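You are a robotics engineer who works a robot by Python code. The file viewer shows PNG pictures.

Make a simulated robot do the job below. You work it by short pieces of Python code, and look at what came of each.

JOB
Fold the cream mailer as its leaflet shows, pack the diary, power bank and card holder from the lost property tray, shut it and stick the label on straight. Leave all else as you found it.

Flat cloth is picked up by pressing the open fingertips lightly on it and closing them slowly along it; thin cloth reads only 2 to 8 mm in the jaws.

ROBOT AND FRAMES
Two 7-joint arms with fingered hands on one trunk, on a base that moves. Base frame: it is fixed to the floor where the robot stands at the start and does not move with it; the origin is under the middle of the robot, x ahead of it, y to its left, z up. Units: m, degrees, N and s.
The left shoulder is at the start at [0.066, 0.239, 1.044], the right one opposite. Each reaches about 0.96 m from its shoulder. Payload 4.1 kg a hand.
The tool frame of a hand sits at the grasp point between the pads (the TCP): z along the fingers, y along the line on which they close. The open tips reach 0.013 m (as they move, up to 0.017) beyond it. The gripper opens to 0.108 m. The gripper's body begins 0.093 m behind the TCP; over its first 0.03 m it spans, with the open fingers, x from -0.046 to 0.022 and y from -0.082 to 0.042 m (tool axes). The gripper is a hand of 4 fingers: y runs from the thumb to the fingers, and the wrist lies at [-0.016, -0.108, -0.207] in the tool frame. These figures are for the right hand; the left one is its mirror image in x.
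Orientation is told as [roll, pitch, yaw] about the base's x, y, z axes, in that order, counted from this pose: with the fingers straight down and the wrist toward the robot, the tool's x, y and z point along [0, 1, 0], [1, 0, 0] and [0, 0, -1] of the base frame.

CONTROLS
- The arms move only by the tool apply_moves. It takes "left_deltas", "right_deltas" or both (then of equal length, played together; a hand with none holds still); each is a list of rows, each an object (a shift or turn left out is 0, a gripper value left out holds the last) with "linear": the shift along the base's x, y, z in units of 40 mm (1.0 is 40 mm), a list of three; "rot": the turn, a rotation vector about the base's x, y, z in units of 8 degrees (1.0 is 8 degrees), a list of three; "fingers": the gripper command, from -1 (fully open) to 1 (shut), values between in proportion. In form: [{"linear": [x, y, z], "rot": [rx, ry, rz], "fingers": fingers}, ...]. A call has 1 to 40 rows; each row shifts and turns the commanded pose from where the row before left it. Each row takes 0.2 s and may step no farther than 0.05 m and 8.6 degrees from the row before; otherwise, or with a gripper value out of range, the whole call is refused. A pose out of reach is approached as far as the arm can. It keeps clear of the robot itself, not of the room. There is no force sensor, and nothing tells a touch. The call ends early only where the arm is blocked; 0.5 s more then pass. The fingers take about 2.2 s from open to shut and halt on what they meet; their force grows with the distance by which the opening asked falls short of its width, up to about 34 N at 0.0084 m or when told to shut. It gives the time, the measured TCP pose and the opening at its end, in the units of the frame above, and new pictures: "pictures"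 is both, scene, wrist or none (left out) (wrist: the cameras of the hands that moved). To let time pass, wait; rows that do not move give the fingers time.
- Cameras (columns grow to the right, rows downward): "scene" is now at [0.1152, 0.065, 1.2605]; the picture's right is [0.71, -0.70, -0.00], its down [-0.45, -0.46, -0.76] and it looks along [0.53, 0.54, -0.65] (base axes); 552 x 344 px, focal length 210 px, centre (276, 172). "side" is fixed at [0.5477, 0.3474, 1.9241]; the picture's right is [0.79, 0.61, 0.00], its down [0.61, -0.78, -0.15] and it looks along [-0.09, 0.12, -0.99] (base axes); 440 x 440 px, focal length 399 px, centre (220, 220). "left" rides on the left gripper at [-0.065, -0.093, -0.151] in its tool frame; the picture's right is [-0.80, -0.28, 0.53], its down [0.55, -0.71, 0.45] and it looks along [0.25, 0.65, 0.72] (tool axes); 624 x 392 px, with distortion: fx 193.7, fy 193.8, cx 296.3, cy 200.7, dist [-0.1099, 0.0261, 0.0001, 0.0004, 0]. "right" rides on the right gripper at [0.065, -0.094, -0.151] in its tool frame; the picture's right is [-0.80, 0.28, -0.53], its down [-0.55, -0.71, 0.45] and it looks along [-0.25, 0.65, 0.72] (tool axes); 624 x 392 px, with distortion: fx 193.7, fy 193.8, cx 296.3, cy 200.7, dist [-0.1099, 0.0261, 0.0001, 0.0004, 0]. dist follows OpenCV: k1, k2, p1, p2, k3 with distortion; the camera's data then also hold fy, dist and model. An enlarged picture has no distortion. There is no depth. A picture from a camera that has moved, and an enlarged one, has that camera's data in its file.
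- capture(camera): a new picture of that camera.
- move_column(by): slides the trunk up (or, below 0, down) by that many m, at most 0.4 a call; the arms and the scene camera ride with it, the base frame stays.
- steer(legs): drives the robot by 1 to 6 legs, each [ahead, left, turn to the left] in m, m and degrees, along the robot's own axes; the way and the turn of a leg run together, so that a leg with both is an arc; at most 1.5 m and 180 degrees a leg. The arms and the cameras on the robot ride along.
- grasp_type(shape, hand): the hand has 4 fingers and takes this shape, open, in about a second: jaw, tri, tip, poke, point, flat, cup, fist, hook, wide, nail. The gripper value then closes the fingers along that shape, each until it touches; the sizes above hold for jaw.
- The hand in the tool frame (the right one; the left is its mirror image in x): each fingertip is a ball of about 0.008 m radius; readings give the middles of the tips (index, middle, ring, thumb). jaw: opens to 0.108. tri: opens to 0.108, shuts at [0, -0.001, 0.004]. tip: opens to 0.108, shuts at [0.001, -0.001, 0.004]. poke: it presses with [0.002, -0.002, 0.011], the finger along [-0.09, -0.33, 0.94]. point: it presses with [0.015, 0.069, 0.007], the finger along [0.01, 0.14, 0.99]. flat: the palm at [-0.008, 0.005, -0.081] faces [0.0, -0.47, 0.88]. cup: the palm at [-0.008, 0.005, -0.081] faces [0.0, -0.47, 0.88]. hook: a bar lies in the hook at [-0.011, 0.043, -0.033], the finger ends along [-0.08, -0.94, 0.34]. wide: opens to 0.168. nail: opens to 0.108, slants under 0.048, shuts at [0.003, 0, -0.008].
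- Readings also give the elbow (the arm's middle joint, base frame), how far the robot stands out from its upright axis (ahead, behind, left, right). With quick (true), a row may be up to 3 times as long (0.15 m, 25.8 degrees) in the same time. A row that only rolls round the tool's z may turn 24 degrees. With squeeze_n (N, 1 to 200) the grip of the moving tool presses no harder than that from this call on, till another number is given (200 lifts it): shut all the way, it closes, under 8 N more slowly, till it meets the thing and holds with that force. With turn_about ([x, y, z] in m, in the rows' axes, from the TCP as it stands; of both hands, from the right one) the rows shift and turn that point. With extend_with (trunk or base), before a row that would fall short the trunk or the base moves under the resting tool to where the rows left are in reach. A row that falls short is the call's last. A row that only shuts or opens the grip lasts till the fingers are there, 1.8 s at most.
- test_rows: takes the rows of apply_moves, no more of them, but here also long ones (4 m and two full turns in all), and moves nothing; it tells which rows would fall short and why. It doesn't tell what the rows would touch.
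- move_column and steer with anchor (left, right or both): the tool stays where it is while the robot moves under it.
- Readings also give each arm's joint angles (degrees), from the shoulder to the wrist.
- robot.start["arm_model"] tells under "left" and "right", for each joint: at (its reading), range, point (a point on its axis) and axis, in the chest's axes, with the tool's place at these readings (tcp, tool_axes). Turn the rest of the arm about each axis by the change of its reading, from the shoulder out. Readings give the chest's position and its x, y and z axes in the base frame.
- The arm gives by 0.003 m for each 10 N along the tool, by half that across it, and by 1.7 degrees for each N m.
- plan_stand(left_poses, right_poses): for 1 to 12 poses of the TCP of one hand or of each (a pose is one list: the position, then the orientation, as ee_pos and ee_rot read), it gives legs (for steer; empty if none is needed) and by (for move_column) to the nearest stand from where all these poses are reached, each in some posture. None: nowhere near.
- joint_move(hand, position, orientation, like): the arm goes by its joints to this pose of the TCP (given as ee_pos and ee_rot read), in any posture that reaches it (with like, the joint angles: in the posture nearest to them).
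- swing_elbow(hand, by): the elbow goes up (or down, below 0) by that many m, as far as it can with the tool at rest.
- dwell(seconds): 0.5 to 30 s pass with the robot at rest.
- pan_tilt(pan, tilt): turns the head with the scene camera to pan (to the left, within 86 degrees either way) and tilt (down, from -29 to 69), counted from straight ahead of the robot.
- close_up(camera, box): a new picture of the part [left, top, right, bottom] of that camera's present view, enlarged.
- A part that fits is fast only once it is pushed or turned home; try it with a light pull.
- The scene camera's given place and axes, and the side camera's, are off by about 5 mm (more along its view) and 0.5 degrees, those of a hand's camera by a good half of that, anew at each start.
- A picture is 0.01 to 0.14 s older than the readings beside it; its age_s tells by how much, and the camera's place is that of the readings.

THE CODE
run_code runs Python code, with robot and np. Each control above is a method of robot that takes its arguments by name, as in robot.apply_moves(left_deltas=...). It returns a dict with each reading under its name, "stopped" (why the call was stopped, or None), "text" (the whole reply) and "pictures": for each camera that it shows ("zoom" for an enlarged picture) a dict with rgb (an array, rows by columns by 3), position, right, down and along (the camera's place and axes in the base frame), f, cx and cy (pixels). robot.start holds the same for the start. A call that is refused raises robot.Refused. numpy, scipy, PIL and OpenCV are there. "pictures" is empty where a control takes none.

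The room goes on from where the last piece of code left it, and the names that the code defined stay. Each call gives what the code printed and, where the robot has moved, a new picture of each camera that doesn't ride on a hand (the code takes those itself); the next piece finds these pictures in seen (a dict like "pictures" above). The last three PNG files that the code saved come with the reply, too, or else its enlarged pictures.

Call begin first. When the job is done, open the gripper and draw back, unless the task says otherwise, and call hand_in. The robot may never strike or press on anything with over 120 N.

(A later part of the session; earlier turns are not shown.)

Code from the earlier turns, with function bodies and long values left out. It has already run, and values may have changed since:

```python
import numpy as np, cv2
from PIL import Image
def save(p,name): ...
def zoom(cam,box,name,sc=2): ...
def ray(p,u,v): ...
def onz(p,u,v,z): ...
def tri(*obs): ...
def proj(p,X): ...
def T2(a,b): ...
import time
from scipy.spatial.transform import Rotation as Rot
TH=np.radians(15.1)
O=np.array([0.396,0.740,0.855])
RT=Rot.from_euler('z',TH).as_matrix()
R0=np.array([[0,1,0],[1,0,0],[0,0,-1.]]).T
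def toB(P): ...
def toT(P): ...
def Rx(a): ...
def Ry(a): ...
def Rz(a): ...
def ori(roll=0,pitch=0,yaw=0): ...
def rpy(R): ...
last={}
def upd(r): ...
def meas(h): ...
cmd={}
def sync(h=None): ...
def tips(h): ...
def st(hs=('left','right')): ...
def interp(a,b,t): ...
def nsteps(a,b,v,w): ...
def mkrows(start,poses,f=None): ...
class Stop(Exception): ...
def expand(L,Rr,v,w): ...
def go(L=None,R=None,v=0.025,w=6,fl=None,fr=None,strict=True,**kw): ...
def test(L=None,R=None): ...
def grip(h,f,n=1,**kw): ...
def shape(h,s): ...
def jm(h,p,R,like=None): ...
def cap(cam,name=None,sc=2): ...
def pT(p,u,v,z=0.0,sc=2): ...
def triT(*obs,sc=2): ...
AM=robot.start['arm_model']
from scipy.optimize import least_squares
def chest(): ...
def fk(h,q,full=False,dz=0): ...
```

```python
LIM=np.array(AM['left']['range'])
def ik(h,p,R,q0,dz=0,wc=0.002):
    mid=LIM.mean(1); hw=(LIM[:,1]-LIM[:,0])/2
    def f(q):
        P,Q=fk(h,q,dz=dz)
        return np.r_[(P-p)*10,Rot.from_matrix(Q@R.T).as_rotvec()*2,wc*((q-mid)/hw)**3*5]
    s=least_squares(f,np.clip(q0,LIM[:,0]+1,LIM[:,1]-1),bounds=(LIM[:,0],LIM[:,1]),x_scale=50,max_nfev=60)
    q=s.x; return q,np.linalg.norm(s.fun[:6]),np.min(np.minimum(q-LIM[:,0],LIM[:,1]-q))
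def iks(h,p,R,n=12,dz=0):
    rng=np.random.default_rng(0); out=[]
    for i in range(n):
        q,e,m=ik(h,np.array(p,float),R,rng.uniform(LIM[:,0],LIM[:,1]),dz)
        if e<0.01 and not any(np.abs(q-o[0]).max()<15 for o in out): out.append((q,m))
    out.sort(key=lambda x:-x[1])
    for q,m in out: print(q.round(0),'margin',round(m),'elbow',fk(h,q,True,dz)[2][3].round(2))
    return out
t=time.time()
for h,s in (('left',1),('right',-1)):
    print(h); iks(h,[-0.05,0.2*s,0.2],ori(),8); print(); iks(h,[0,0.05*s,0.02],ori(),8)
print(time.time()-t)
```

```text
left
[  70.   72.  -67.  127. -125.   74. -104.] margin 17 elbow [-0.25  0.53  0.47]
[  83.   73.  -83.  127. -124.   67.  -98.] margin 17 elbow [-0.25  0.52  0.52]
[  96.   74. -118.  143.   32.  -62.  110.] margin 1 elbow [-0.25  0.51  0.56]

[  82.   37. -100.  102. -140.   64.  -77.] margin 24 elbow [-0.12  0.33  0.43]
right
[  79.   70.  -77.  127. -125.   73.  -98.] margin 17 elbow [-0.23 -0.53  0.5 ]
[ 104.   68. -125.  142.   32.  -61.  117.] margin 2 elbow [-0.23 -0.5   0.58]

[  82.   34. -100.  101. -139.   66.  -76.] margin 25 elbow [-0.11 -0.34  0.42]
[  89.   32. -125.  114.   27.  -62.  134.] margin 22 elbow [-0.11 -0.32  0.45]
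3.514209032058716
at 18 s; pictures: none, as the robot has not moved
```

```python
sync()
go(L=([-0.12,0.36,0.40],ori()))
st(['left'])
q,e,m=ik('left',np.array([-0.05,0.2,0.35]),ori(),np.array([79,70,-77,127,-125,73,-98.]));print(q,e,m)
try:
    jm('left',[-0.05,0.2,0.35],ori(),like=q)
except robot.Refused as ex: print(ex)
st()
```

```text
left pos [-122.2903  360.1937  399.2   ] rpy [0.1 0.  0.1] err [-2.3  0.2 -0.8] [0.1 0.  0.1] w 0.1078 jaw J [-42.4, 106.5, 63.4, 141.3, 85.1, -68.7, 60.0]
[ 101.7774   79.8     -82.7158  122.6118 -101.872    70.8941 -110.7359] 2.061970698921793e-05 21.388246042247474
left pos [-50.3767 200.237  350.6   ] rpy [-0.2  0.1  0.1] err [0. 0. 0.] [0. 0. 0.] w 0.1078 jaw J [98.7, 79.7, -78.6, 123.3, -102.4, 72.8, -110.4]
right pos [ -52.1789 -199.9095  201.    ] rpy [-0.2  0.2  0.2] err [-0.4  1.5 -0.6] [-0.1  0.1  0. ] w 0.1077 jaw J [78.9, 70.2, -76.8, 127.8, -125.1, 73.0, -97.6]
at 26 s; pictures: scene, side
```

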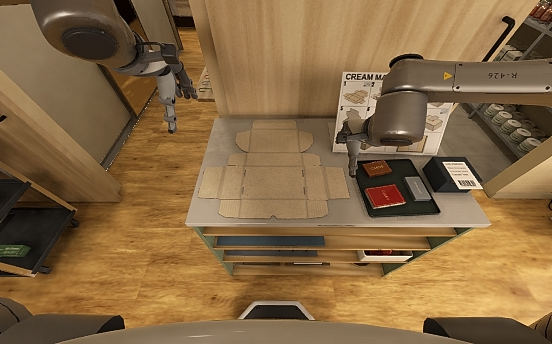

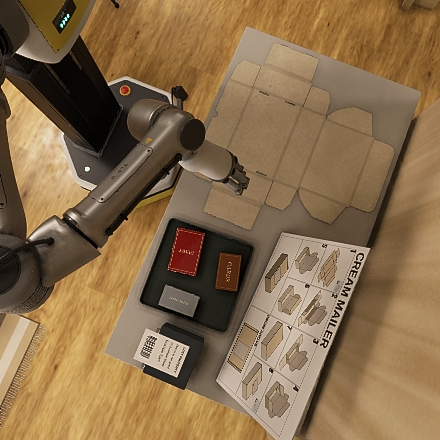

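```python
go(L=([-0.05,0.22,0.18],ori()),R=([-0.05,-0.22,0.18],ori())); upd(robot.dwell(seconds=0.5)); st()
def ortho(p,x0,x1,y0,y1,z=0.0,res=0.0006,grid=0.05,name=None):
    xs=np.arange(x1,x0,-res); ys=np.arange(y1,y0,-res)
    Y,X=np.meshgrid(ys,xs); P=np.stack([X.ravel(),Y.ravel(),np.full(X.size,z)],1)
    uv=proj(p,toB(P)).astype(np.float32)
    im=cv2.remap(p['rgb'],uv[:,0].reshape(X.shape),uv[:,1].reshape(X.shape),cv2.INTER_CUBIC)
    if grid:
        ov=im.copy()
        for x in np.arange(np.ceil(x0/grid)*grid,x1,grid):
            r=int(round((x1-x)/res)); cv2.line(ov,(0,r),(im.shape[1],r),(0,255,255),1); cv2.putText(im,'%d'%round(x*1000),(2,r-2),0,0.4,(255,255,0),1);cv2.putText(ov,'%d'%round(x*1000),(2,r-2),0,0.4,(255,255,0),1)
        for y in np.arange(np.ceil(y0/grid)*grid,y1,grid):
            c=int(round((y1-y)/res)); cv2.line(ov,(c,0),(c,im.shape[0]),(0,255,255),1); cv2.putText(im,'%d'%round(y*1000),(c+2,12),0,0.4,(255,255,0),1);cv2.putText(ov,'%d'%round(y*1000),(c+2,12),0,0.4,(255,255,0),1)
        im=cv2.addWeighted(im,0.72,ov,0.28,0)
    if name: Image.fromarray(im).save(name)
    return im
pl=cap('left');pr=cap('right')
psc=robot.close_up(camera='scene',box=[185,110,365,230])['pictures']['zoom']
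ortho(pl,-0.2,0.4,-0.3,0.3,0.003,name='a.png');ortho(pr,-0.2,0.4,-0.3,0.3,0.003,name='b.png');ortho(psc,-0.2,0.4,-0.3,0.3,0.003,name='c.png');
```

```text
left pos [-49.8882 217.4024 178.6   ] rpy [ 0.4 -0.2  0. ] err [ 0.1 -2.6 -1.4] [ 0.4 -0.2  0. ] w 0.1078 jaw J [81.6, 74.6, -86.0, 127.3, -128.2, 64.9, -97.2]
right pos [ -49.5565 -219.3644  180.    ] rpy [ 0.3  0.2 -0.3] err [ 0.4  0.6 -0. ] [ 0.3  0.2 -0.3] w 0.1077 jaw J [75.9, 72.3, -77.8, 127.1, -127.7, 69.5, -98.3]
at 28 s; pictures: scene, side, a.png, b.png, c.png
```

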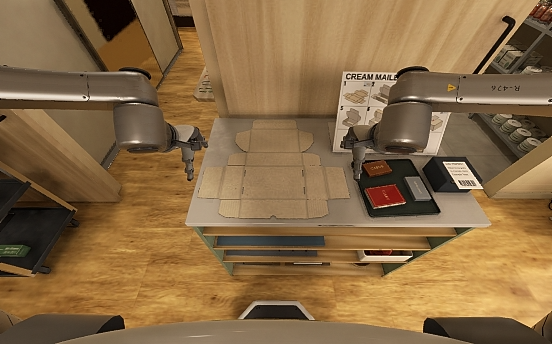

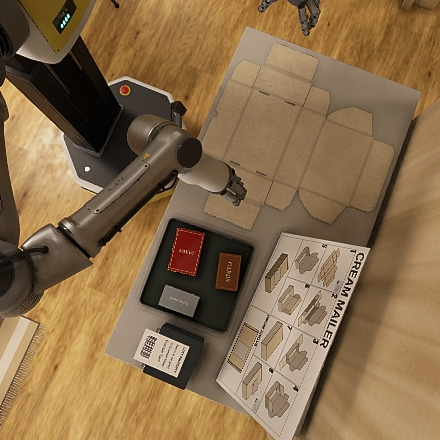

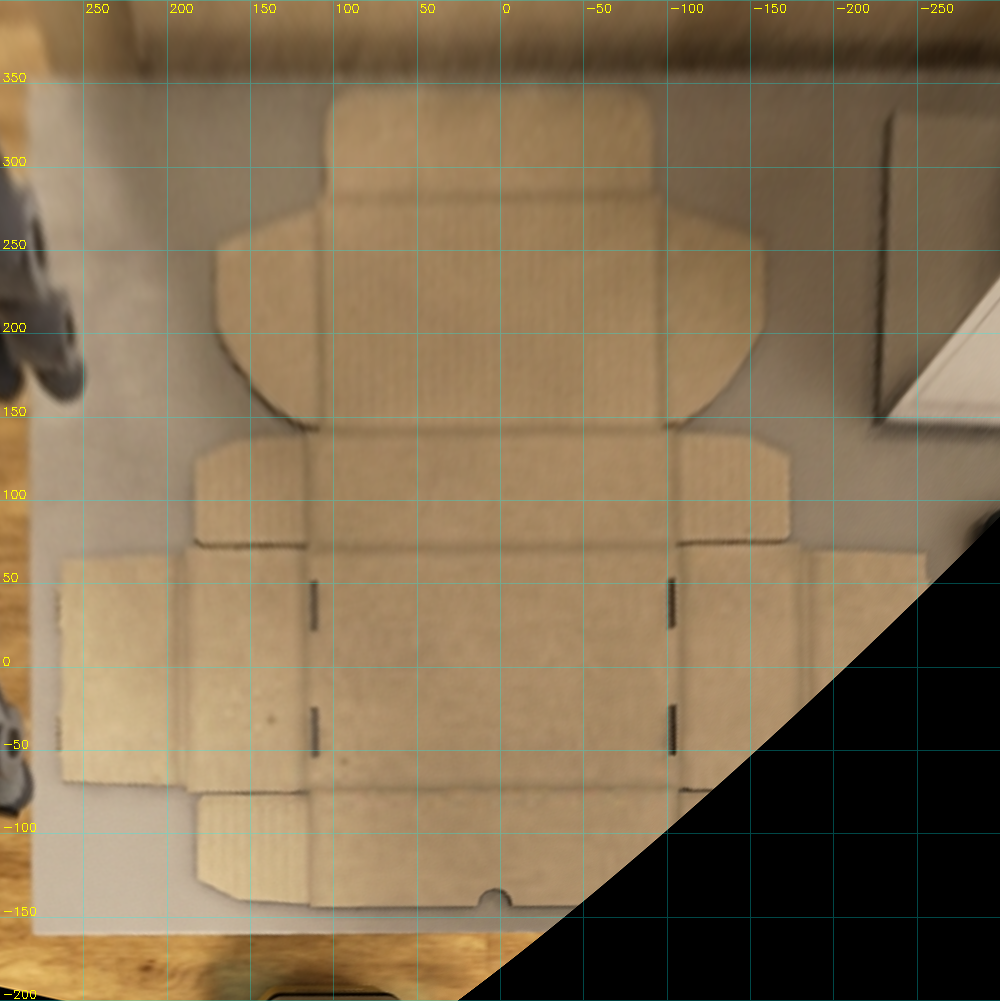

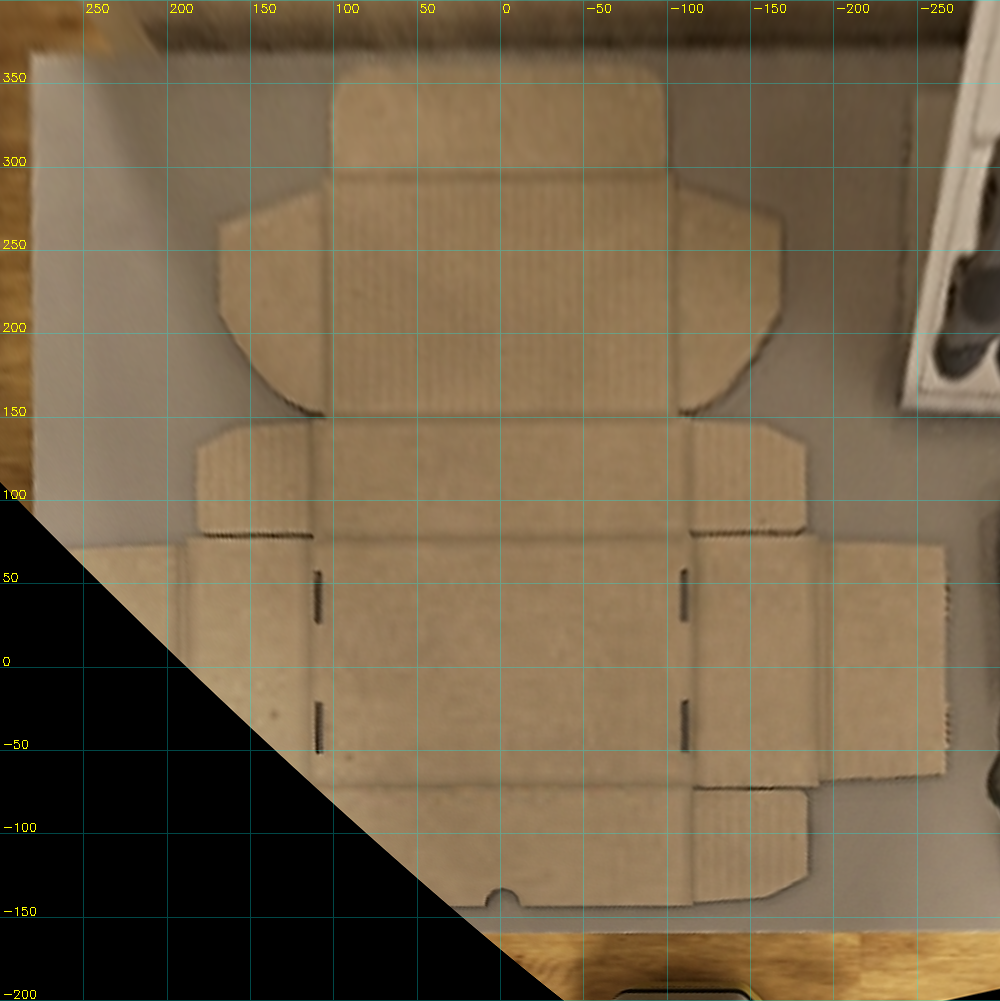

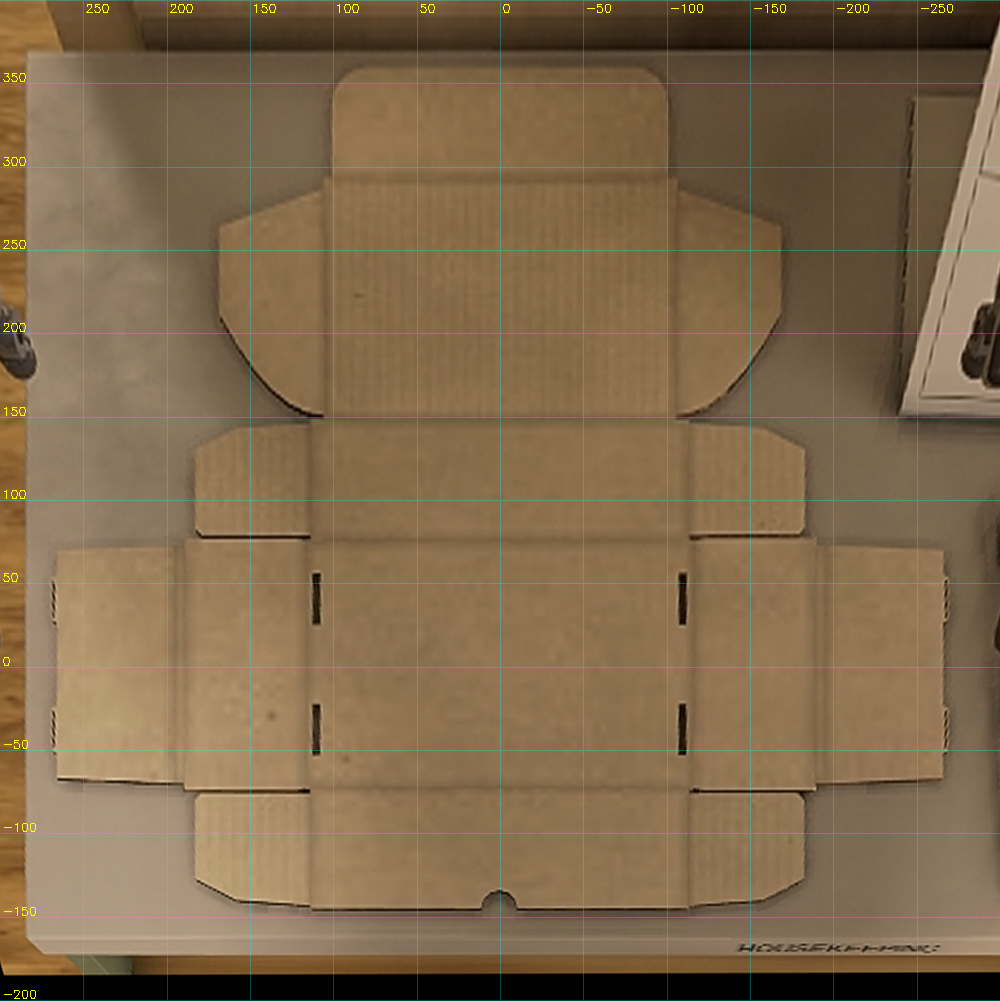

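```python
r=shape('right','nail'); print(last['right_fingertips'],last['right_width'])
for f in [-0.5,0,0.2,0.4,0.6,0.8,1.0]:
    grip('right',f); print(f,last['right_width'],last['right_fingertips'])
    if f in(0.4,1.0):
        P=tips('right'); c=proj(pl,toB(meas('right')[0]))[0]; print(c)
        c=proj(seen['scene'],toB(meas('right')[0]))[0]
        zoom('scene',[int(c[0]-35),int(c[1]-30),int(c[0]+35),int(c[1]+20)],'a.png' if f==0.4 else 'b.png')
zoom('right',[270,150,400,290],'c.png')
```

```text
[[0.0001, 0.0571, 0.0046], [-0.0096, -0.0041, -0.0467], [-0.0266, -0.0084, -0.0541], [-0.0075, -0.0609, 0.0019]] 0.1036
-0.5 0.0811 [[-0.0003, 0.0476, 0.0036], [-0.01, -0.0036, -0.0513], [-0.0269, -0.0081, -0.0598], [-0.0048, -0.0484, 0.0031]]
0 0.0553 [[0.0004, 0.0311, -0.0043], [-0.01, -0.0036, -0.0513], [-0.0269, -0.0081, -0.0598], [-0.0015, -0.0323, -0.0047]]
0.2 0.0429 [[0.0, 0.0287, -0.0071], [-0.01, -0.0036, -0.0513], [-0.0269, -0.0081, -0.0598], [-0.0018, -0.0297, -0.0096]]
0.4 0.0315 [[0.0013, 0.0244, -0.0091], [-0.01, -0.0036, -0.0513], [-0.0269, -0.0081, -0.0598], [-0.0004, -0.0242, -0.0089]]
[ 20565.8943 -11809.7736]
0.6 0.0217 [[0.0011, 0.0168, -0.0092], [-0.0092, -0.0046, -0.0503], [-0.0269, -0.0081, -0.0598], [0.0014, -0.0181, -0.0099]]
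0.8 0.0094 [[0.0032, 0.0091, -0.0092], [-0.009, -0.0034, -0.0521], [-0.0263, -0.0074, -0.0609], [0.0021, -0.01, -0.0102]]
1.0 0.0 [[0.0035, 0.0055, -0.0071], [-0.0093, -0.0039, -0.0508], [-0.0273, -0.007, -0.0605], [0.0034, -0.0047, -0.0091]]
[ 20565.8943 -11809.7736]
at 37 s; pictures: scene, side, a.png, b.png, c.png
```

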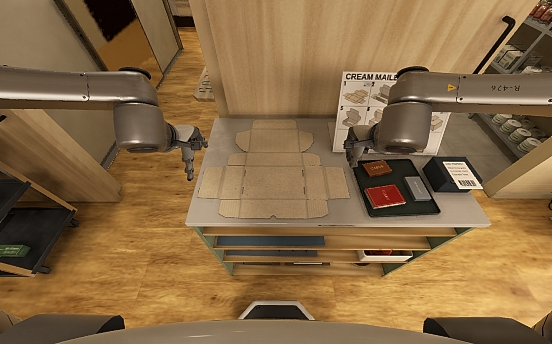

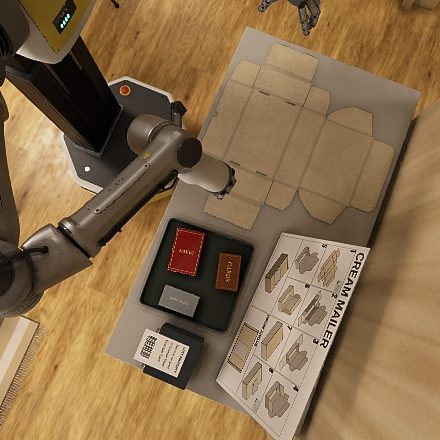

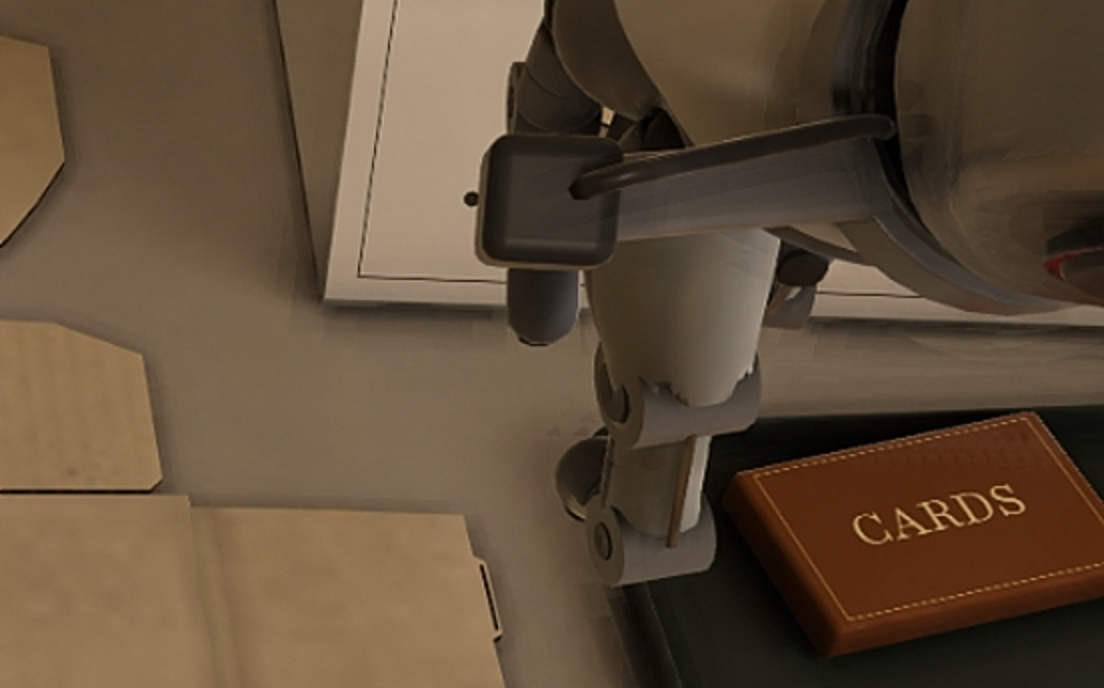

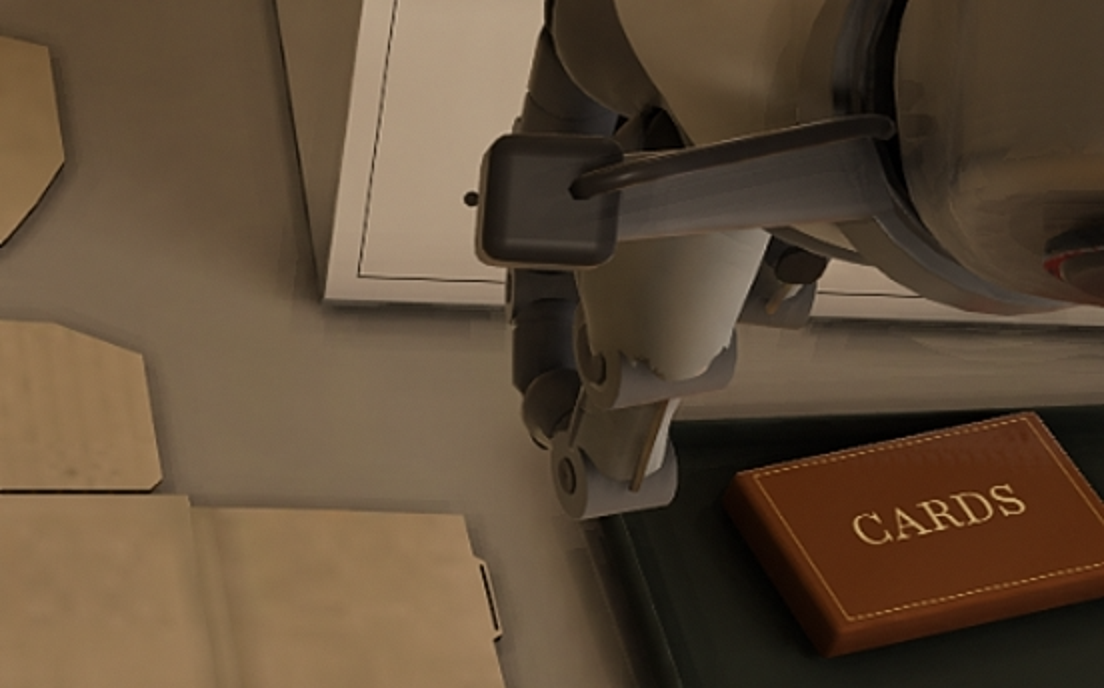

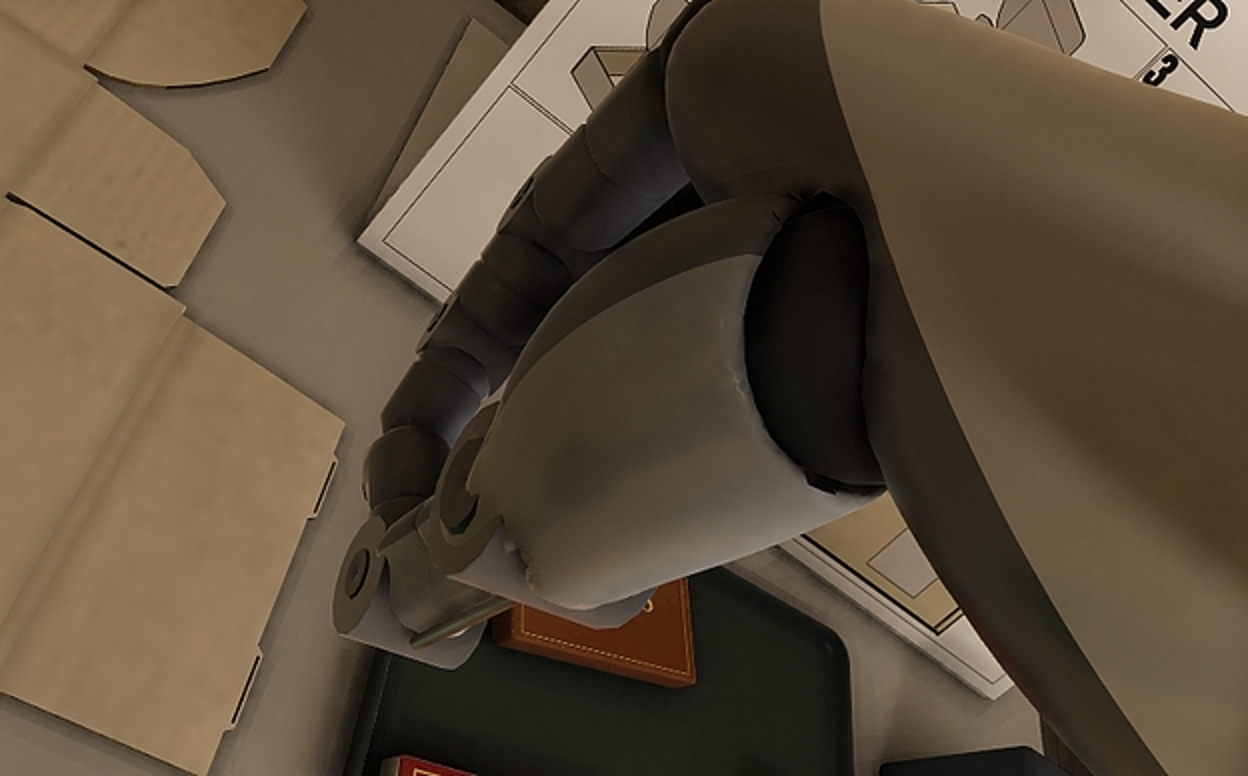

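```python
def frame(z,y=None,x=None):
    z=np.array(z,float);z/=np.linalg.norm(z)
    if y is not None:
        y=np.array(y,float);y-=z*(y@z);y/=np.linalg.norm(y);x=np.cross(y,z)
    else:
        x=np.array(x,float);x-=z*(x@z);x/=np.linalg.norm(x);y=np.cross(z,x)
    return np.stack([x,y,z],1)
print(toT(seen['scene']['position']))
Rs=frame([-0.35,0.6,-0.6],x=[-0.75,0,0.55]); print(Rs,rpy(Rs))
test(R=([-0.13,-0.02,0.36],Rs))
```

```text
[-0.4453 -0.0095  0.6384]
[[-0.8392  0.3878 -0.3813]
 [ 0.0518  0.755   0.6537]
 [ 0.5414  0.5288 -0.6537]] [ 39.6312 -31.9236  62.8141]
every row is in reach
right fingertips at the last pose, as now bent (base frame): [[0.278, 0.687, 1.224], [0.309, 0.658, 1.241], [0.329, 0.653, 1.236], [0.277, 0.677, 1.219]]
at 37 s; pictures: scene, side
```

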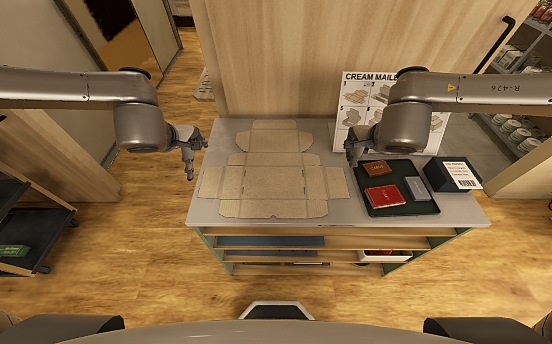

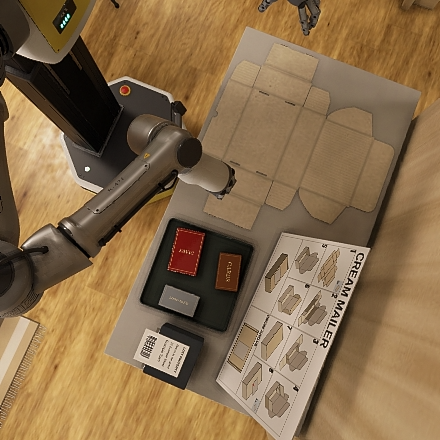

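```python
P=np.array([-0.13,-0.0,0.36]); xv=toT(seen['scene']['position'])-P; xv/=np.linalg.norm(xv)
zv=np.array([-0.35,0.65,-0.45]); zv-=xv*(zv@xv)
Rs=frame(zv,x=xv)
go(L=([-0.05,0.32,0.2],ori()),R=(P,Rs)); st()
def zoomat(cam,P,half,name=None,sc=2):
    p=robot.capture(camera=cam)['pictures'][cam]; c=proj(p,toB(P))[0]; H,W=p['rgb'].shape[:2]
    hx=half; hy=half*H/W
    cx=np.clip(c[0],hx,W-hx); cy=np.clip(c[1],hy,H-hy)
    box=[int(cx-hx),int(cy-hy),int(cx+hx),int(cy+hy)]
    if name: return zoom(cam,box,name,sc)
    return robot.close_up(camera=cam,box=box)['pictures']['zoom']
def planeview(p,P,A,B,a0,a1,b0,b1,res=0.0003,grid=0.01,lab=2):
    a=np.arange(a0,a1,res); b=np.arange(b0,b1,res); AA,BB=np.meshgrid(a,b)
    X=np.array(P)+AA.ravel()[:,None]*A+BB.ravel()[:,None]*B
    uv=proj(p,toB(X)).astype(np.float32)
    im=cv2.remap(p['rgb'],uv[:,0].reshape(AA.shape),uv[:,1].reshape(AA.shape),cv2.INTER_CUBIC); ov=im.copy()
    for k in range(int(np.ceil(a0/grid)),int(a1/grid)+1):
        c=int(round((k*grid-a0)/res)); cv2.line(ov,(c,0),(c,im.shape[0]),(0,255,255),1)
        if k%lab==0:
            for I in(im,ov): cv2.putText(I,'%d'%round(k*grid*1000),(c+1,12),0,0.4,(255,255,0),1)
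    for k in range(int(np.ceil(b0/grid)),int(b1/grid)+1):
        c=int(round((k*grid-b0)/res)); cv2.line(ov,(0,c),(im.shape[1],c),(0,255,255),1)
        if k%lab==0:
            for I in(im,ov): cv2.putText(I,'%d'%round(k*grid*1000),(1,c-1),0,0.4,(255,255,0),1)
    return cv2.addWeighted(im,0.82,ov,0.18,0)
def prof(h,name=None,big=False):
    p,R=meas(h)
    if big:
        z=zoomat('scene',p-0.09*R[:,2]-0.02*R[:,1],130); im=planeview(z,p,R[:,1],R[:,2],-0.18,0.13,-0.27,0.03,0.0004,0.02,1)
    else:
        z=zoomat('scene',p-0.02*R[:,2],50); im=planeview(z,p,R[:,1],R[:,2],-0.08,0.08,-0.07,0.025,0.00016)
    if name: Image.fromarray(im).save(name)
    return im
prof('right','a.png')
grip('right',0.3); print(last['right_fingertips']); prof('right','b.png'); prof('right','c.png',True);
```

```text
left pos [-49.6465 319.2562 199.2   ] rpy [ 0.3 -0.2 -0. ] err [ 0.4 -0.7 -0.8] [ 0.3 -0.2  0. ] w 0.1078 jaw J [81.4, 90.9, -88.9, 123.5, -120.0, 51.1, -114.9]
right pos [-128.7382    1.1775  359.    ] rpy [ 54.4 -34.9  53.4] err [ 1.3  1.2 -1. ] [0.2 0.4 0.1] w 0.0 nail J [100.1, 63.5, -106.3, 112.6, -135.2, -38.6, -90.2]
[[0.0015, 0.0261, -0.0067], [-0.0098, -0.0037, -0.0515], [-0.0272, -0.0082, -0.0601], [-0.0012, -0.0271, -0.0093]]
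at 44 s; pictures: scene, side, a.png, b.png, c.png
```

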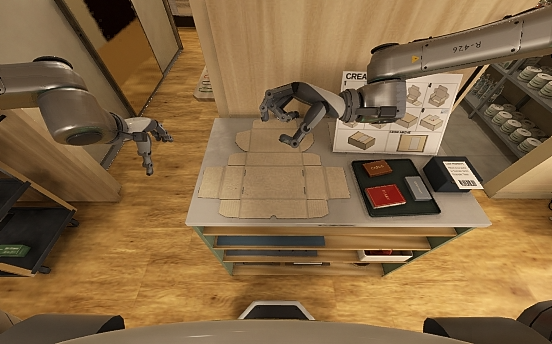

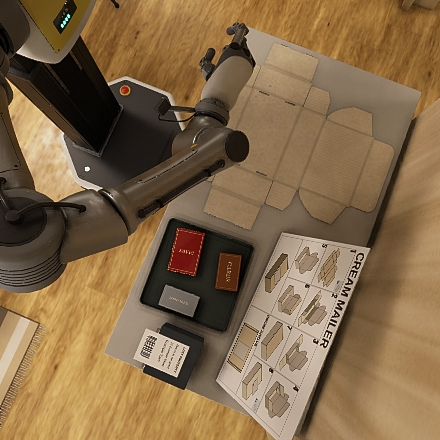

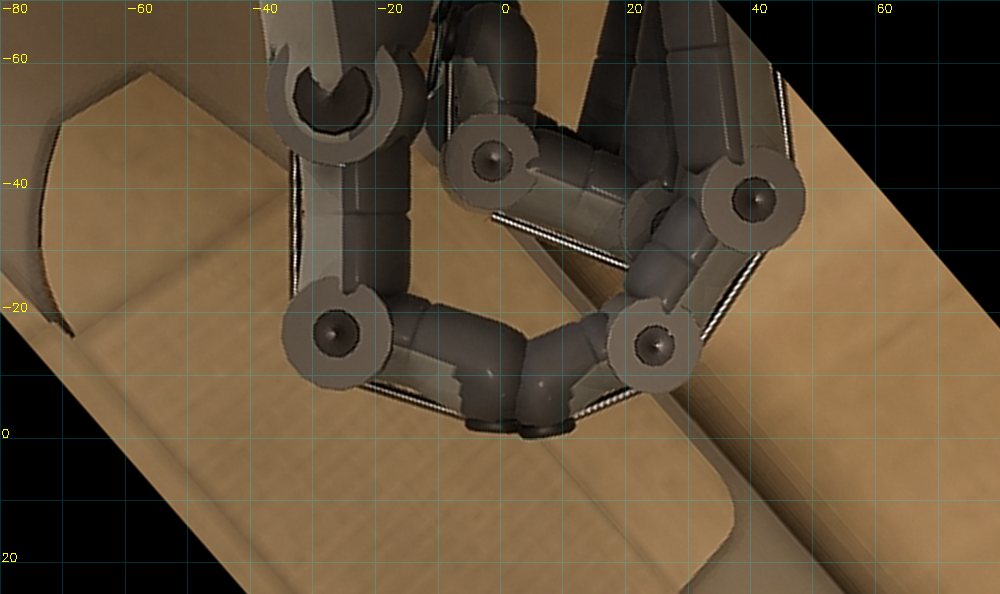

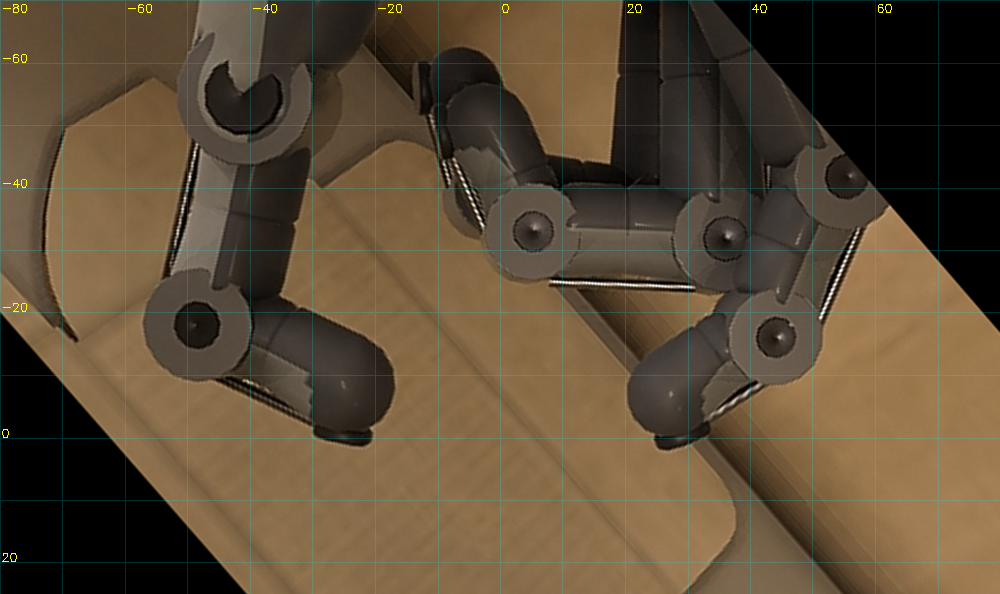

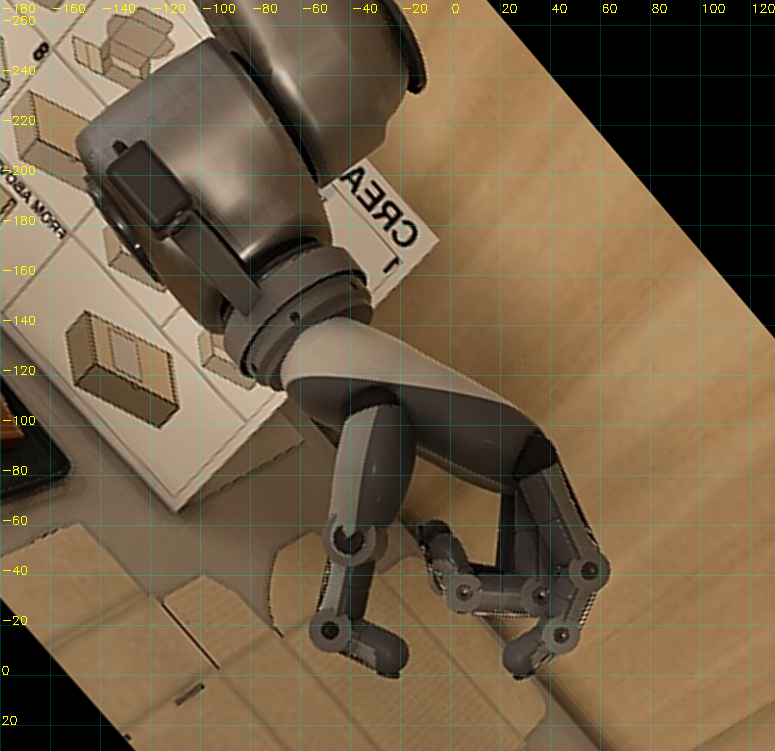

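```python
def prof2(h):
    p,R=meas(h); z=zoomat('scene',p-0.05*R[:,2]+0.01*R[:,1],100); return planeview(z,p,R[:,1],R[:,2],-0.10,0.14,-0.15,0.03,0.00045,0.02,1)
ims=[]
for s,f in [('jaw',-1),('jaw',0.5),('jaw',1),('tip',0.5),('poke',-1),('point',-1),('flat',-1),('hook',-1),('tip',1),('tri',1),('cup',-1),('wide',-1)]:
    if last['right_shape']!=s: shape('right',s)
    grip('right',f); im=prof2('right'); cv2.putText(im,f'{s} {f}',(300,40),0,0.8,(255,255,255),2); ims.append(im); print(s,f,last['right_width'],last['right_fingertips'])
for i,n in enumerate('abc'):
    q=ims[4*i:4*i+4]; Image.fromarray(np.vstack([np.hstack(q[:2]),np.hstack(q[2:])])).save(n+'.png')
```

```text
jaw -1 0.1056 [[0.0084, 0.0603, 0.0044], [-0.0096, 0.0607, 0.004], [-0.0264, 0.0616, -0.0001], [-0.007, -0.0611, 0.0018]]
jaw 0.5 0.0255 [[0.0083, 0.0217, 0.0055], [-0.0104, 0.0226, 0.0044], [-0.0264, 0.0224, 0.0002], [-0.0011, -0.0218, 0.0035]]
jaw 1 0.0001 [[0.0072, 0.0052, 0.0051], [-0.0097, 0.0005, 0.0017], [-0.0267, 0.0041, -0.0001], [0.0015, -0.002, 0.0017]]
tip 0.5 0.0254 [[0.0003, 0.0199, 0.0045], [-0.0091, -0.0046, -0.0509], [-0.0267, -0.0072, -0.0605], [-0.0002, -0.0207, 0.0026]]
poke -1 0.0 [[0.0025, 0.0011, 0.0035], [-0.0099, -0.0038, -0.0512], [-0.0269, -0.0066, -0.0599], [0.0059, -0.0029, -0.0435]]
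point -1 0.1035 [[0.0151, 0.0677, 0.0003], [-0.0109, -0.0082, -0.061], [-0.0268, -0.0101, -0.0679], [0.0107, 0.0351, -0.0271]]
flat -1 0.0 [[0.0116, 0.1039, -0.026], [-0.012, 0.1138, -0.0211], [-0.0353, 0.1049, -0.0256], [0.0137, 0.0541, -0.0304]]
hook -1 0.04 [[0.0088, 0.0515, -0.0134], [-0.0113, 0.0397, -0.0109], [-0.0312, 0.034, -0.0174], [0.0122, 0.0455, -0.0209]]
tip 1 0.0323 [[-0.0006, 0.0291, 0.0052], [-0.0103, -0.0043, -0.0514], [-0.0266, -0.0076, -0.0596], [-0.0014, -0.0198, 0.0049]]
tri 1 0.0002 [[0.0096, 0.004, 0.0048], [-0.0096, 0.0039, 0.0044], [-0.0266, -0.0076, -0.0596], [0.0009, -0.0074, 0.0027]]
cup -1 0.0576 [[0.0214, 0.105, -0.028], [-0.0102, 0.1179, -0.0265], [-0.0409, 0.1078, -0.0293], [0.01, 0.0371, -0.0149]]
wide -1 0.1675 [[0.0091, 0.0912, -0.0193], [-0.01, 0.0911, -0.0189], [-0.0272, 0.0921, -0.0228], [-0.01, -0.0899, -0.0161]]
at 74 s; pictures: scene, side, a.png, b.png, c.png
```

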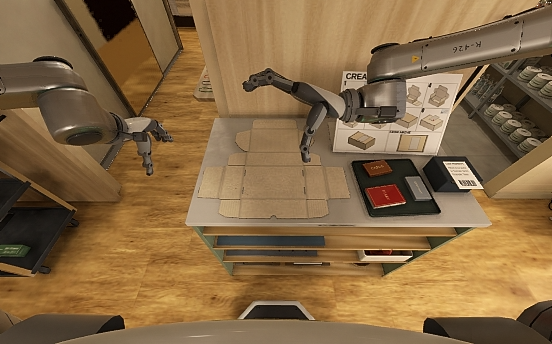

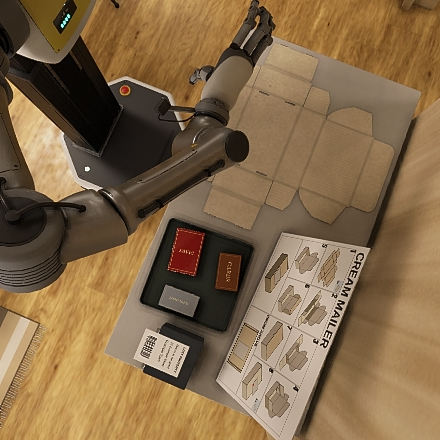

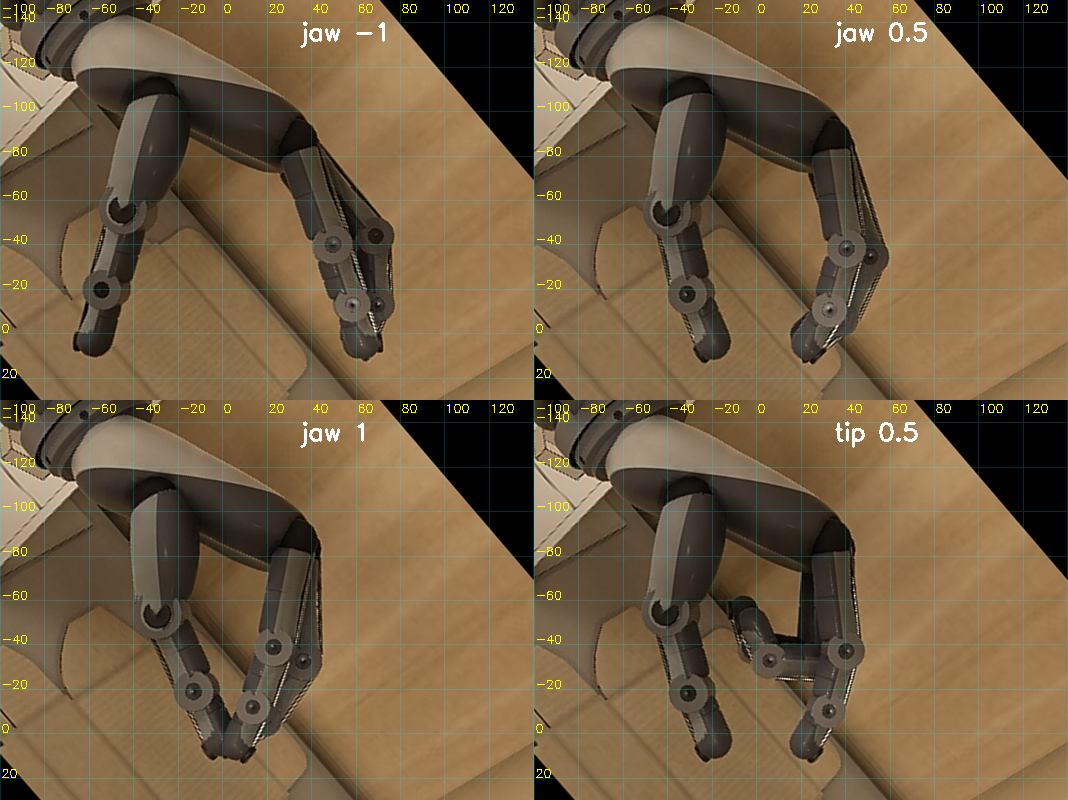

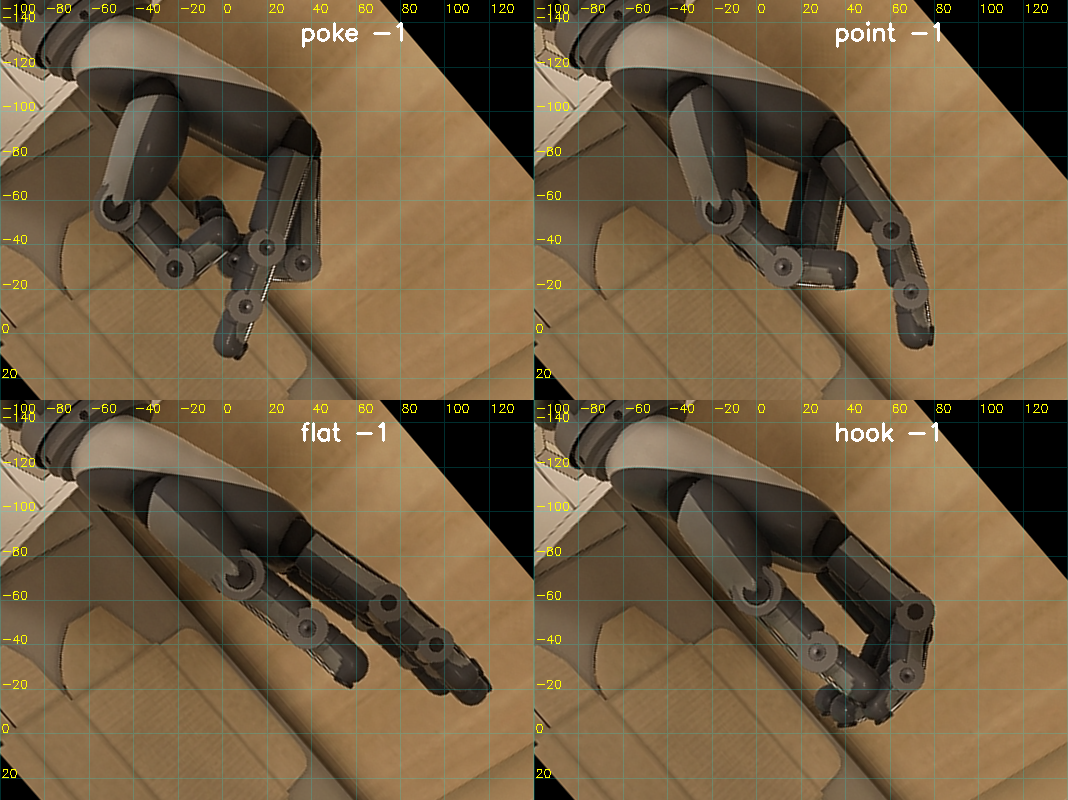

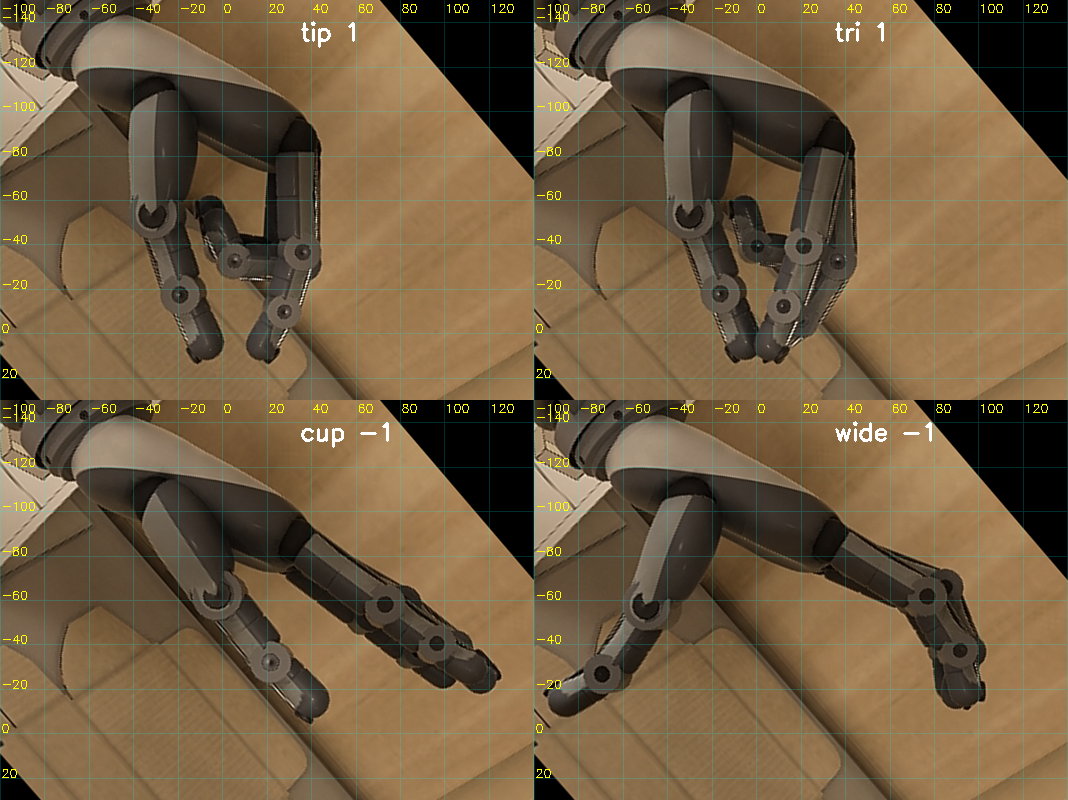

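```python
shape('right','jaw')
go(R=([0.0,-0.06,0.12],ori(0,0,0)))
go(R=([0.0,-0.06,0.028],None),v=0.015); upd(robot.dwell(seconds=0.5))
def ft(h): return np.array(last[h+'_fingertips'])*1000
for z in np.arange(0.026,0.009,-0.002):
    go(R=([0,-0.06,z],None)); p,R=meas('right')
    print(round(z*1000),(p*1000).round(1),rpy(R).round(2),'tipz',(tips('right')[:,2]*1000).round(1),ft('right')[:,1:].ravel())
    if p[2]-z>0.002 or np.abs(ft('right')[:,2]-[4,4,0,2]).max()>2.5: break
```

```text
26 [ -0.9 -58.7  25.5] [ 0.4  0.  -0.2] tipz [22.  22.3 25.1 23.5] [ 61.1   3.6  61.7   3.1  62.1   0.2 -61.    2. ]
24 [  0.1 -58.   23.7] [ 0.4  0.  -0.2] tipz [20.2 20.5 23.3 21.7] [ 61.1   3.6  61.7   3.1  62.1   0.2 -61.    2. ]
22 [  0.1 -58.9  21.2] [ 0.4  0.  -0.2] tipz [17.7 18.  20.8 19.2] [ 61.1   3.6  61.7   3.1  62.1   0.2 -61.    2. ]
20 [ -0.2 -59.2  18.5] [ 0.4  0.  -0.2] tipz [15.  15.3 18.1 16.5] [ 61.1   3.6  61.7   3.1  62.1   0.2 -61.    2. ]
18 [ -1.2 -58.5  16.5] [ 0.4  0.  -0.2] tipz [13.  13.3 16.1 14.5] [ 61.1   3.6  61.7   3.1  62.1   0.2 -61.    2. ]
16 [ -0.7 -58.6  17. ] [ 0.4  0.  -0.2] tipz [13.5 13.8 16.6 15. ] [ 61.1   3.6  61.7   3.1  62.1   0.2 -61.    2. ]
14 [ -1.5 -59.4  14.4] [ 0.4  0.  -0.2] tipz [10.9 11.2 14.  12.4] [ 61.1   3.6  61.7   3.1  62.1   0.2 -61.    2. ]
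12 [ -2.3 -59.8  12. ] [ 0.4  0.  -0.2] tipz [ 8.5  8.8 11.6 10. ] [ 61.1   3.6  61.7   3.1  62.1   0.2 -61.    2. ]
10 [ -0.5 -58.6  10.8] [ 0.3 -0.2 -0.2] tipz [ 7.5  7.6 10.7  8.6] [ 61.1   3.6  60.9   3.4  62.1   0.2 -61.    2. ]
at 85 s; pictures: scene, side
```

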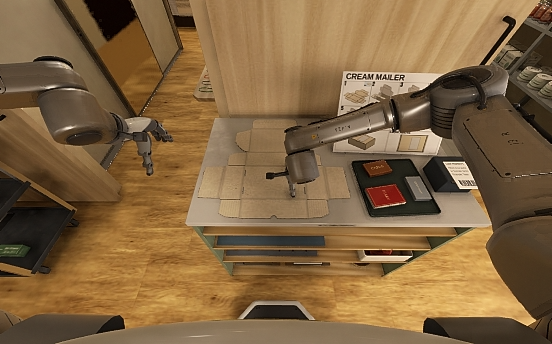

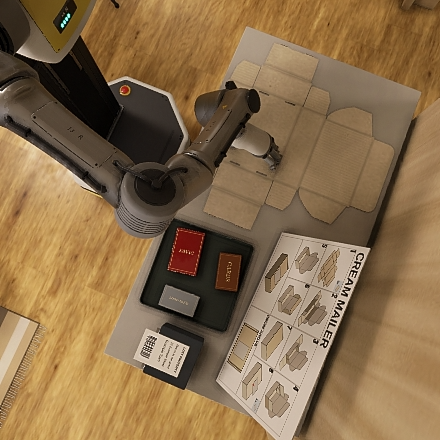

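```python
for z in [0.009,0.008,0.007,0.006]:
    go(R=([0,-0.06,z],None)); p,R=meas('right')
    print(round(z*1000),(p*1000).round(1),rpy(R).round(2),'tipz',(tips('right')[:,2]*1000).round(1),ft('right')[:,1:].ravel())
zoomat('right',tips('right')[3],60,'a.png'); zoomat('scene',tips('right')[3],30,'b.png');
```

```text
9 [ -1.2 -58.9   9.6] [ 0.4 -0.4 -0.4] tipz [6.5 5.4 9.6 7.1] [ 61.1   3.6  62.    4.6  62.1   0.2 -61.    2. ]
8 [ -1.2 -58.8   9.2] [ 0.3 -0.5 -0.3] tipz [6.2 5.1 9.4 6.6] [ 61.1   3.6  62.    4.6  62.1   0.2 -61.    2. ]
7 [  0.1 -59.5   8.3] [ 0.3 -0.6 -0.3] tipz [5.4 5.1 8.6 5.6] [ 61.1   3.6  61.2   3.8  62.1   0.2 -61.    2. ]
6 [  0.  -59.5   8.4] [ 0.2 -0.9 -0.4] tipz [5.8 5.5 9.1 5.4] [ 61.1   3.6  61.2   3.8  62.1   0.2 -61.    2. ]
at 88 s; pictures: scene, side, a.png, b.png
```

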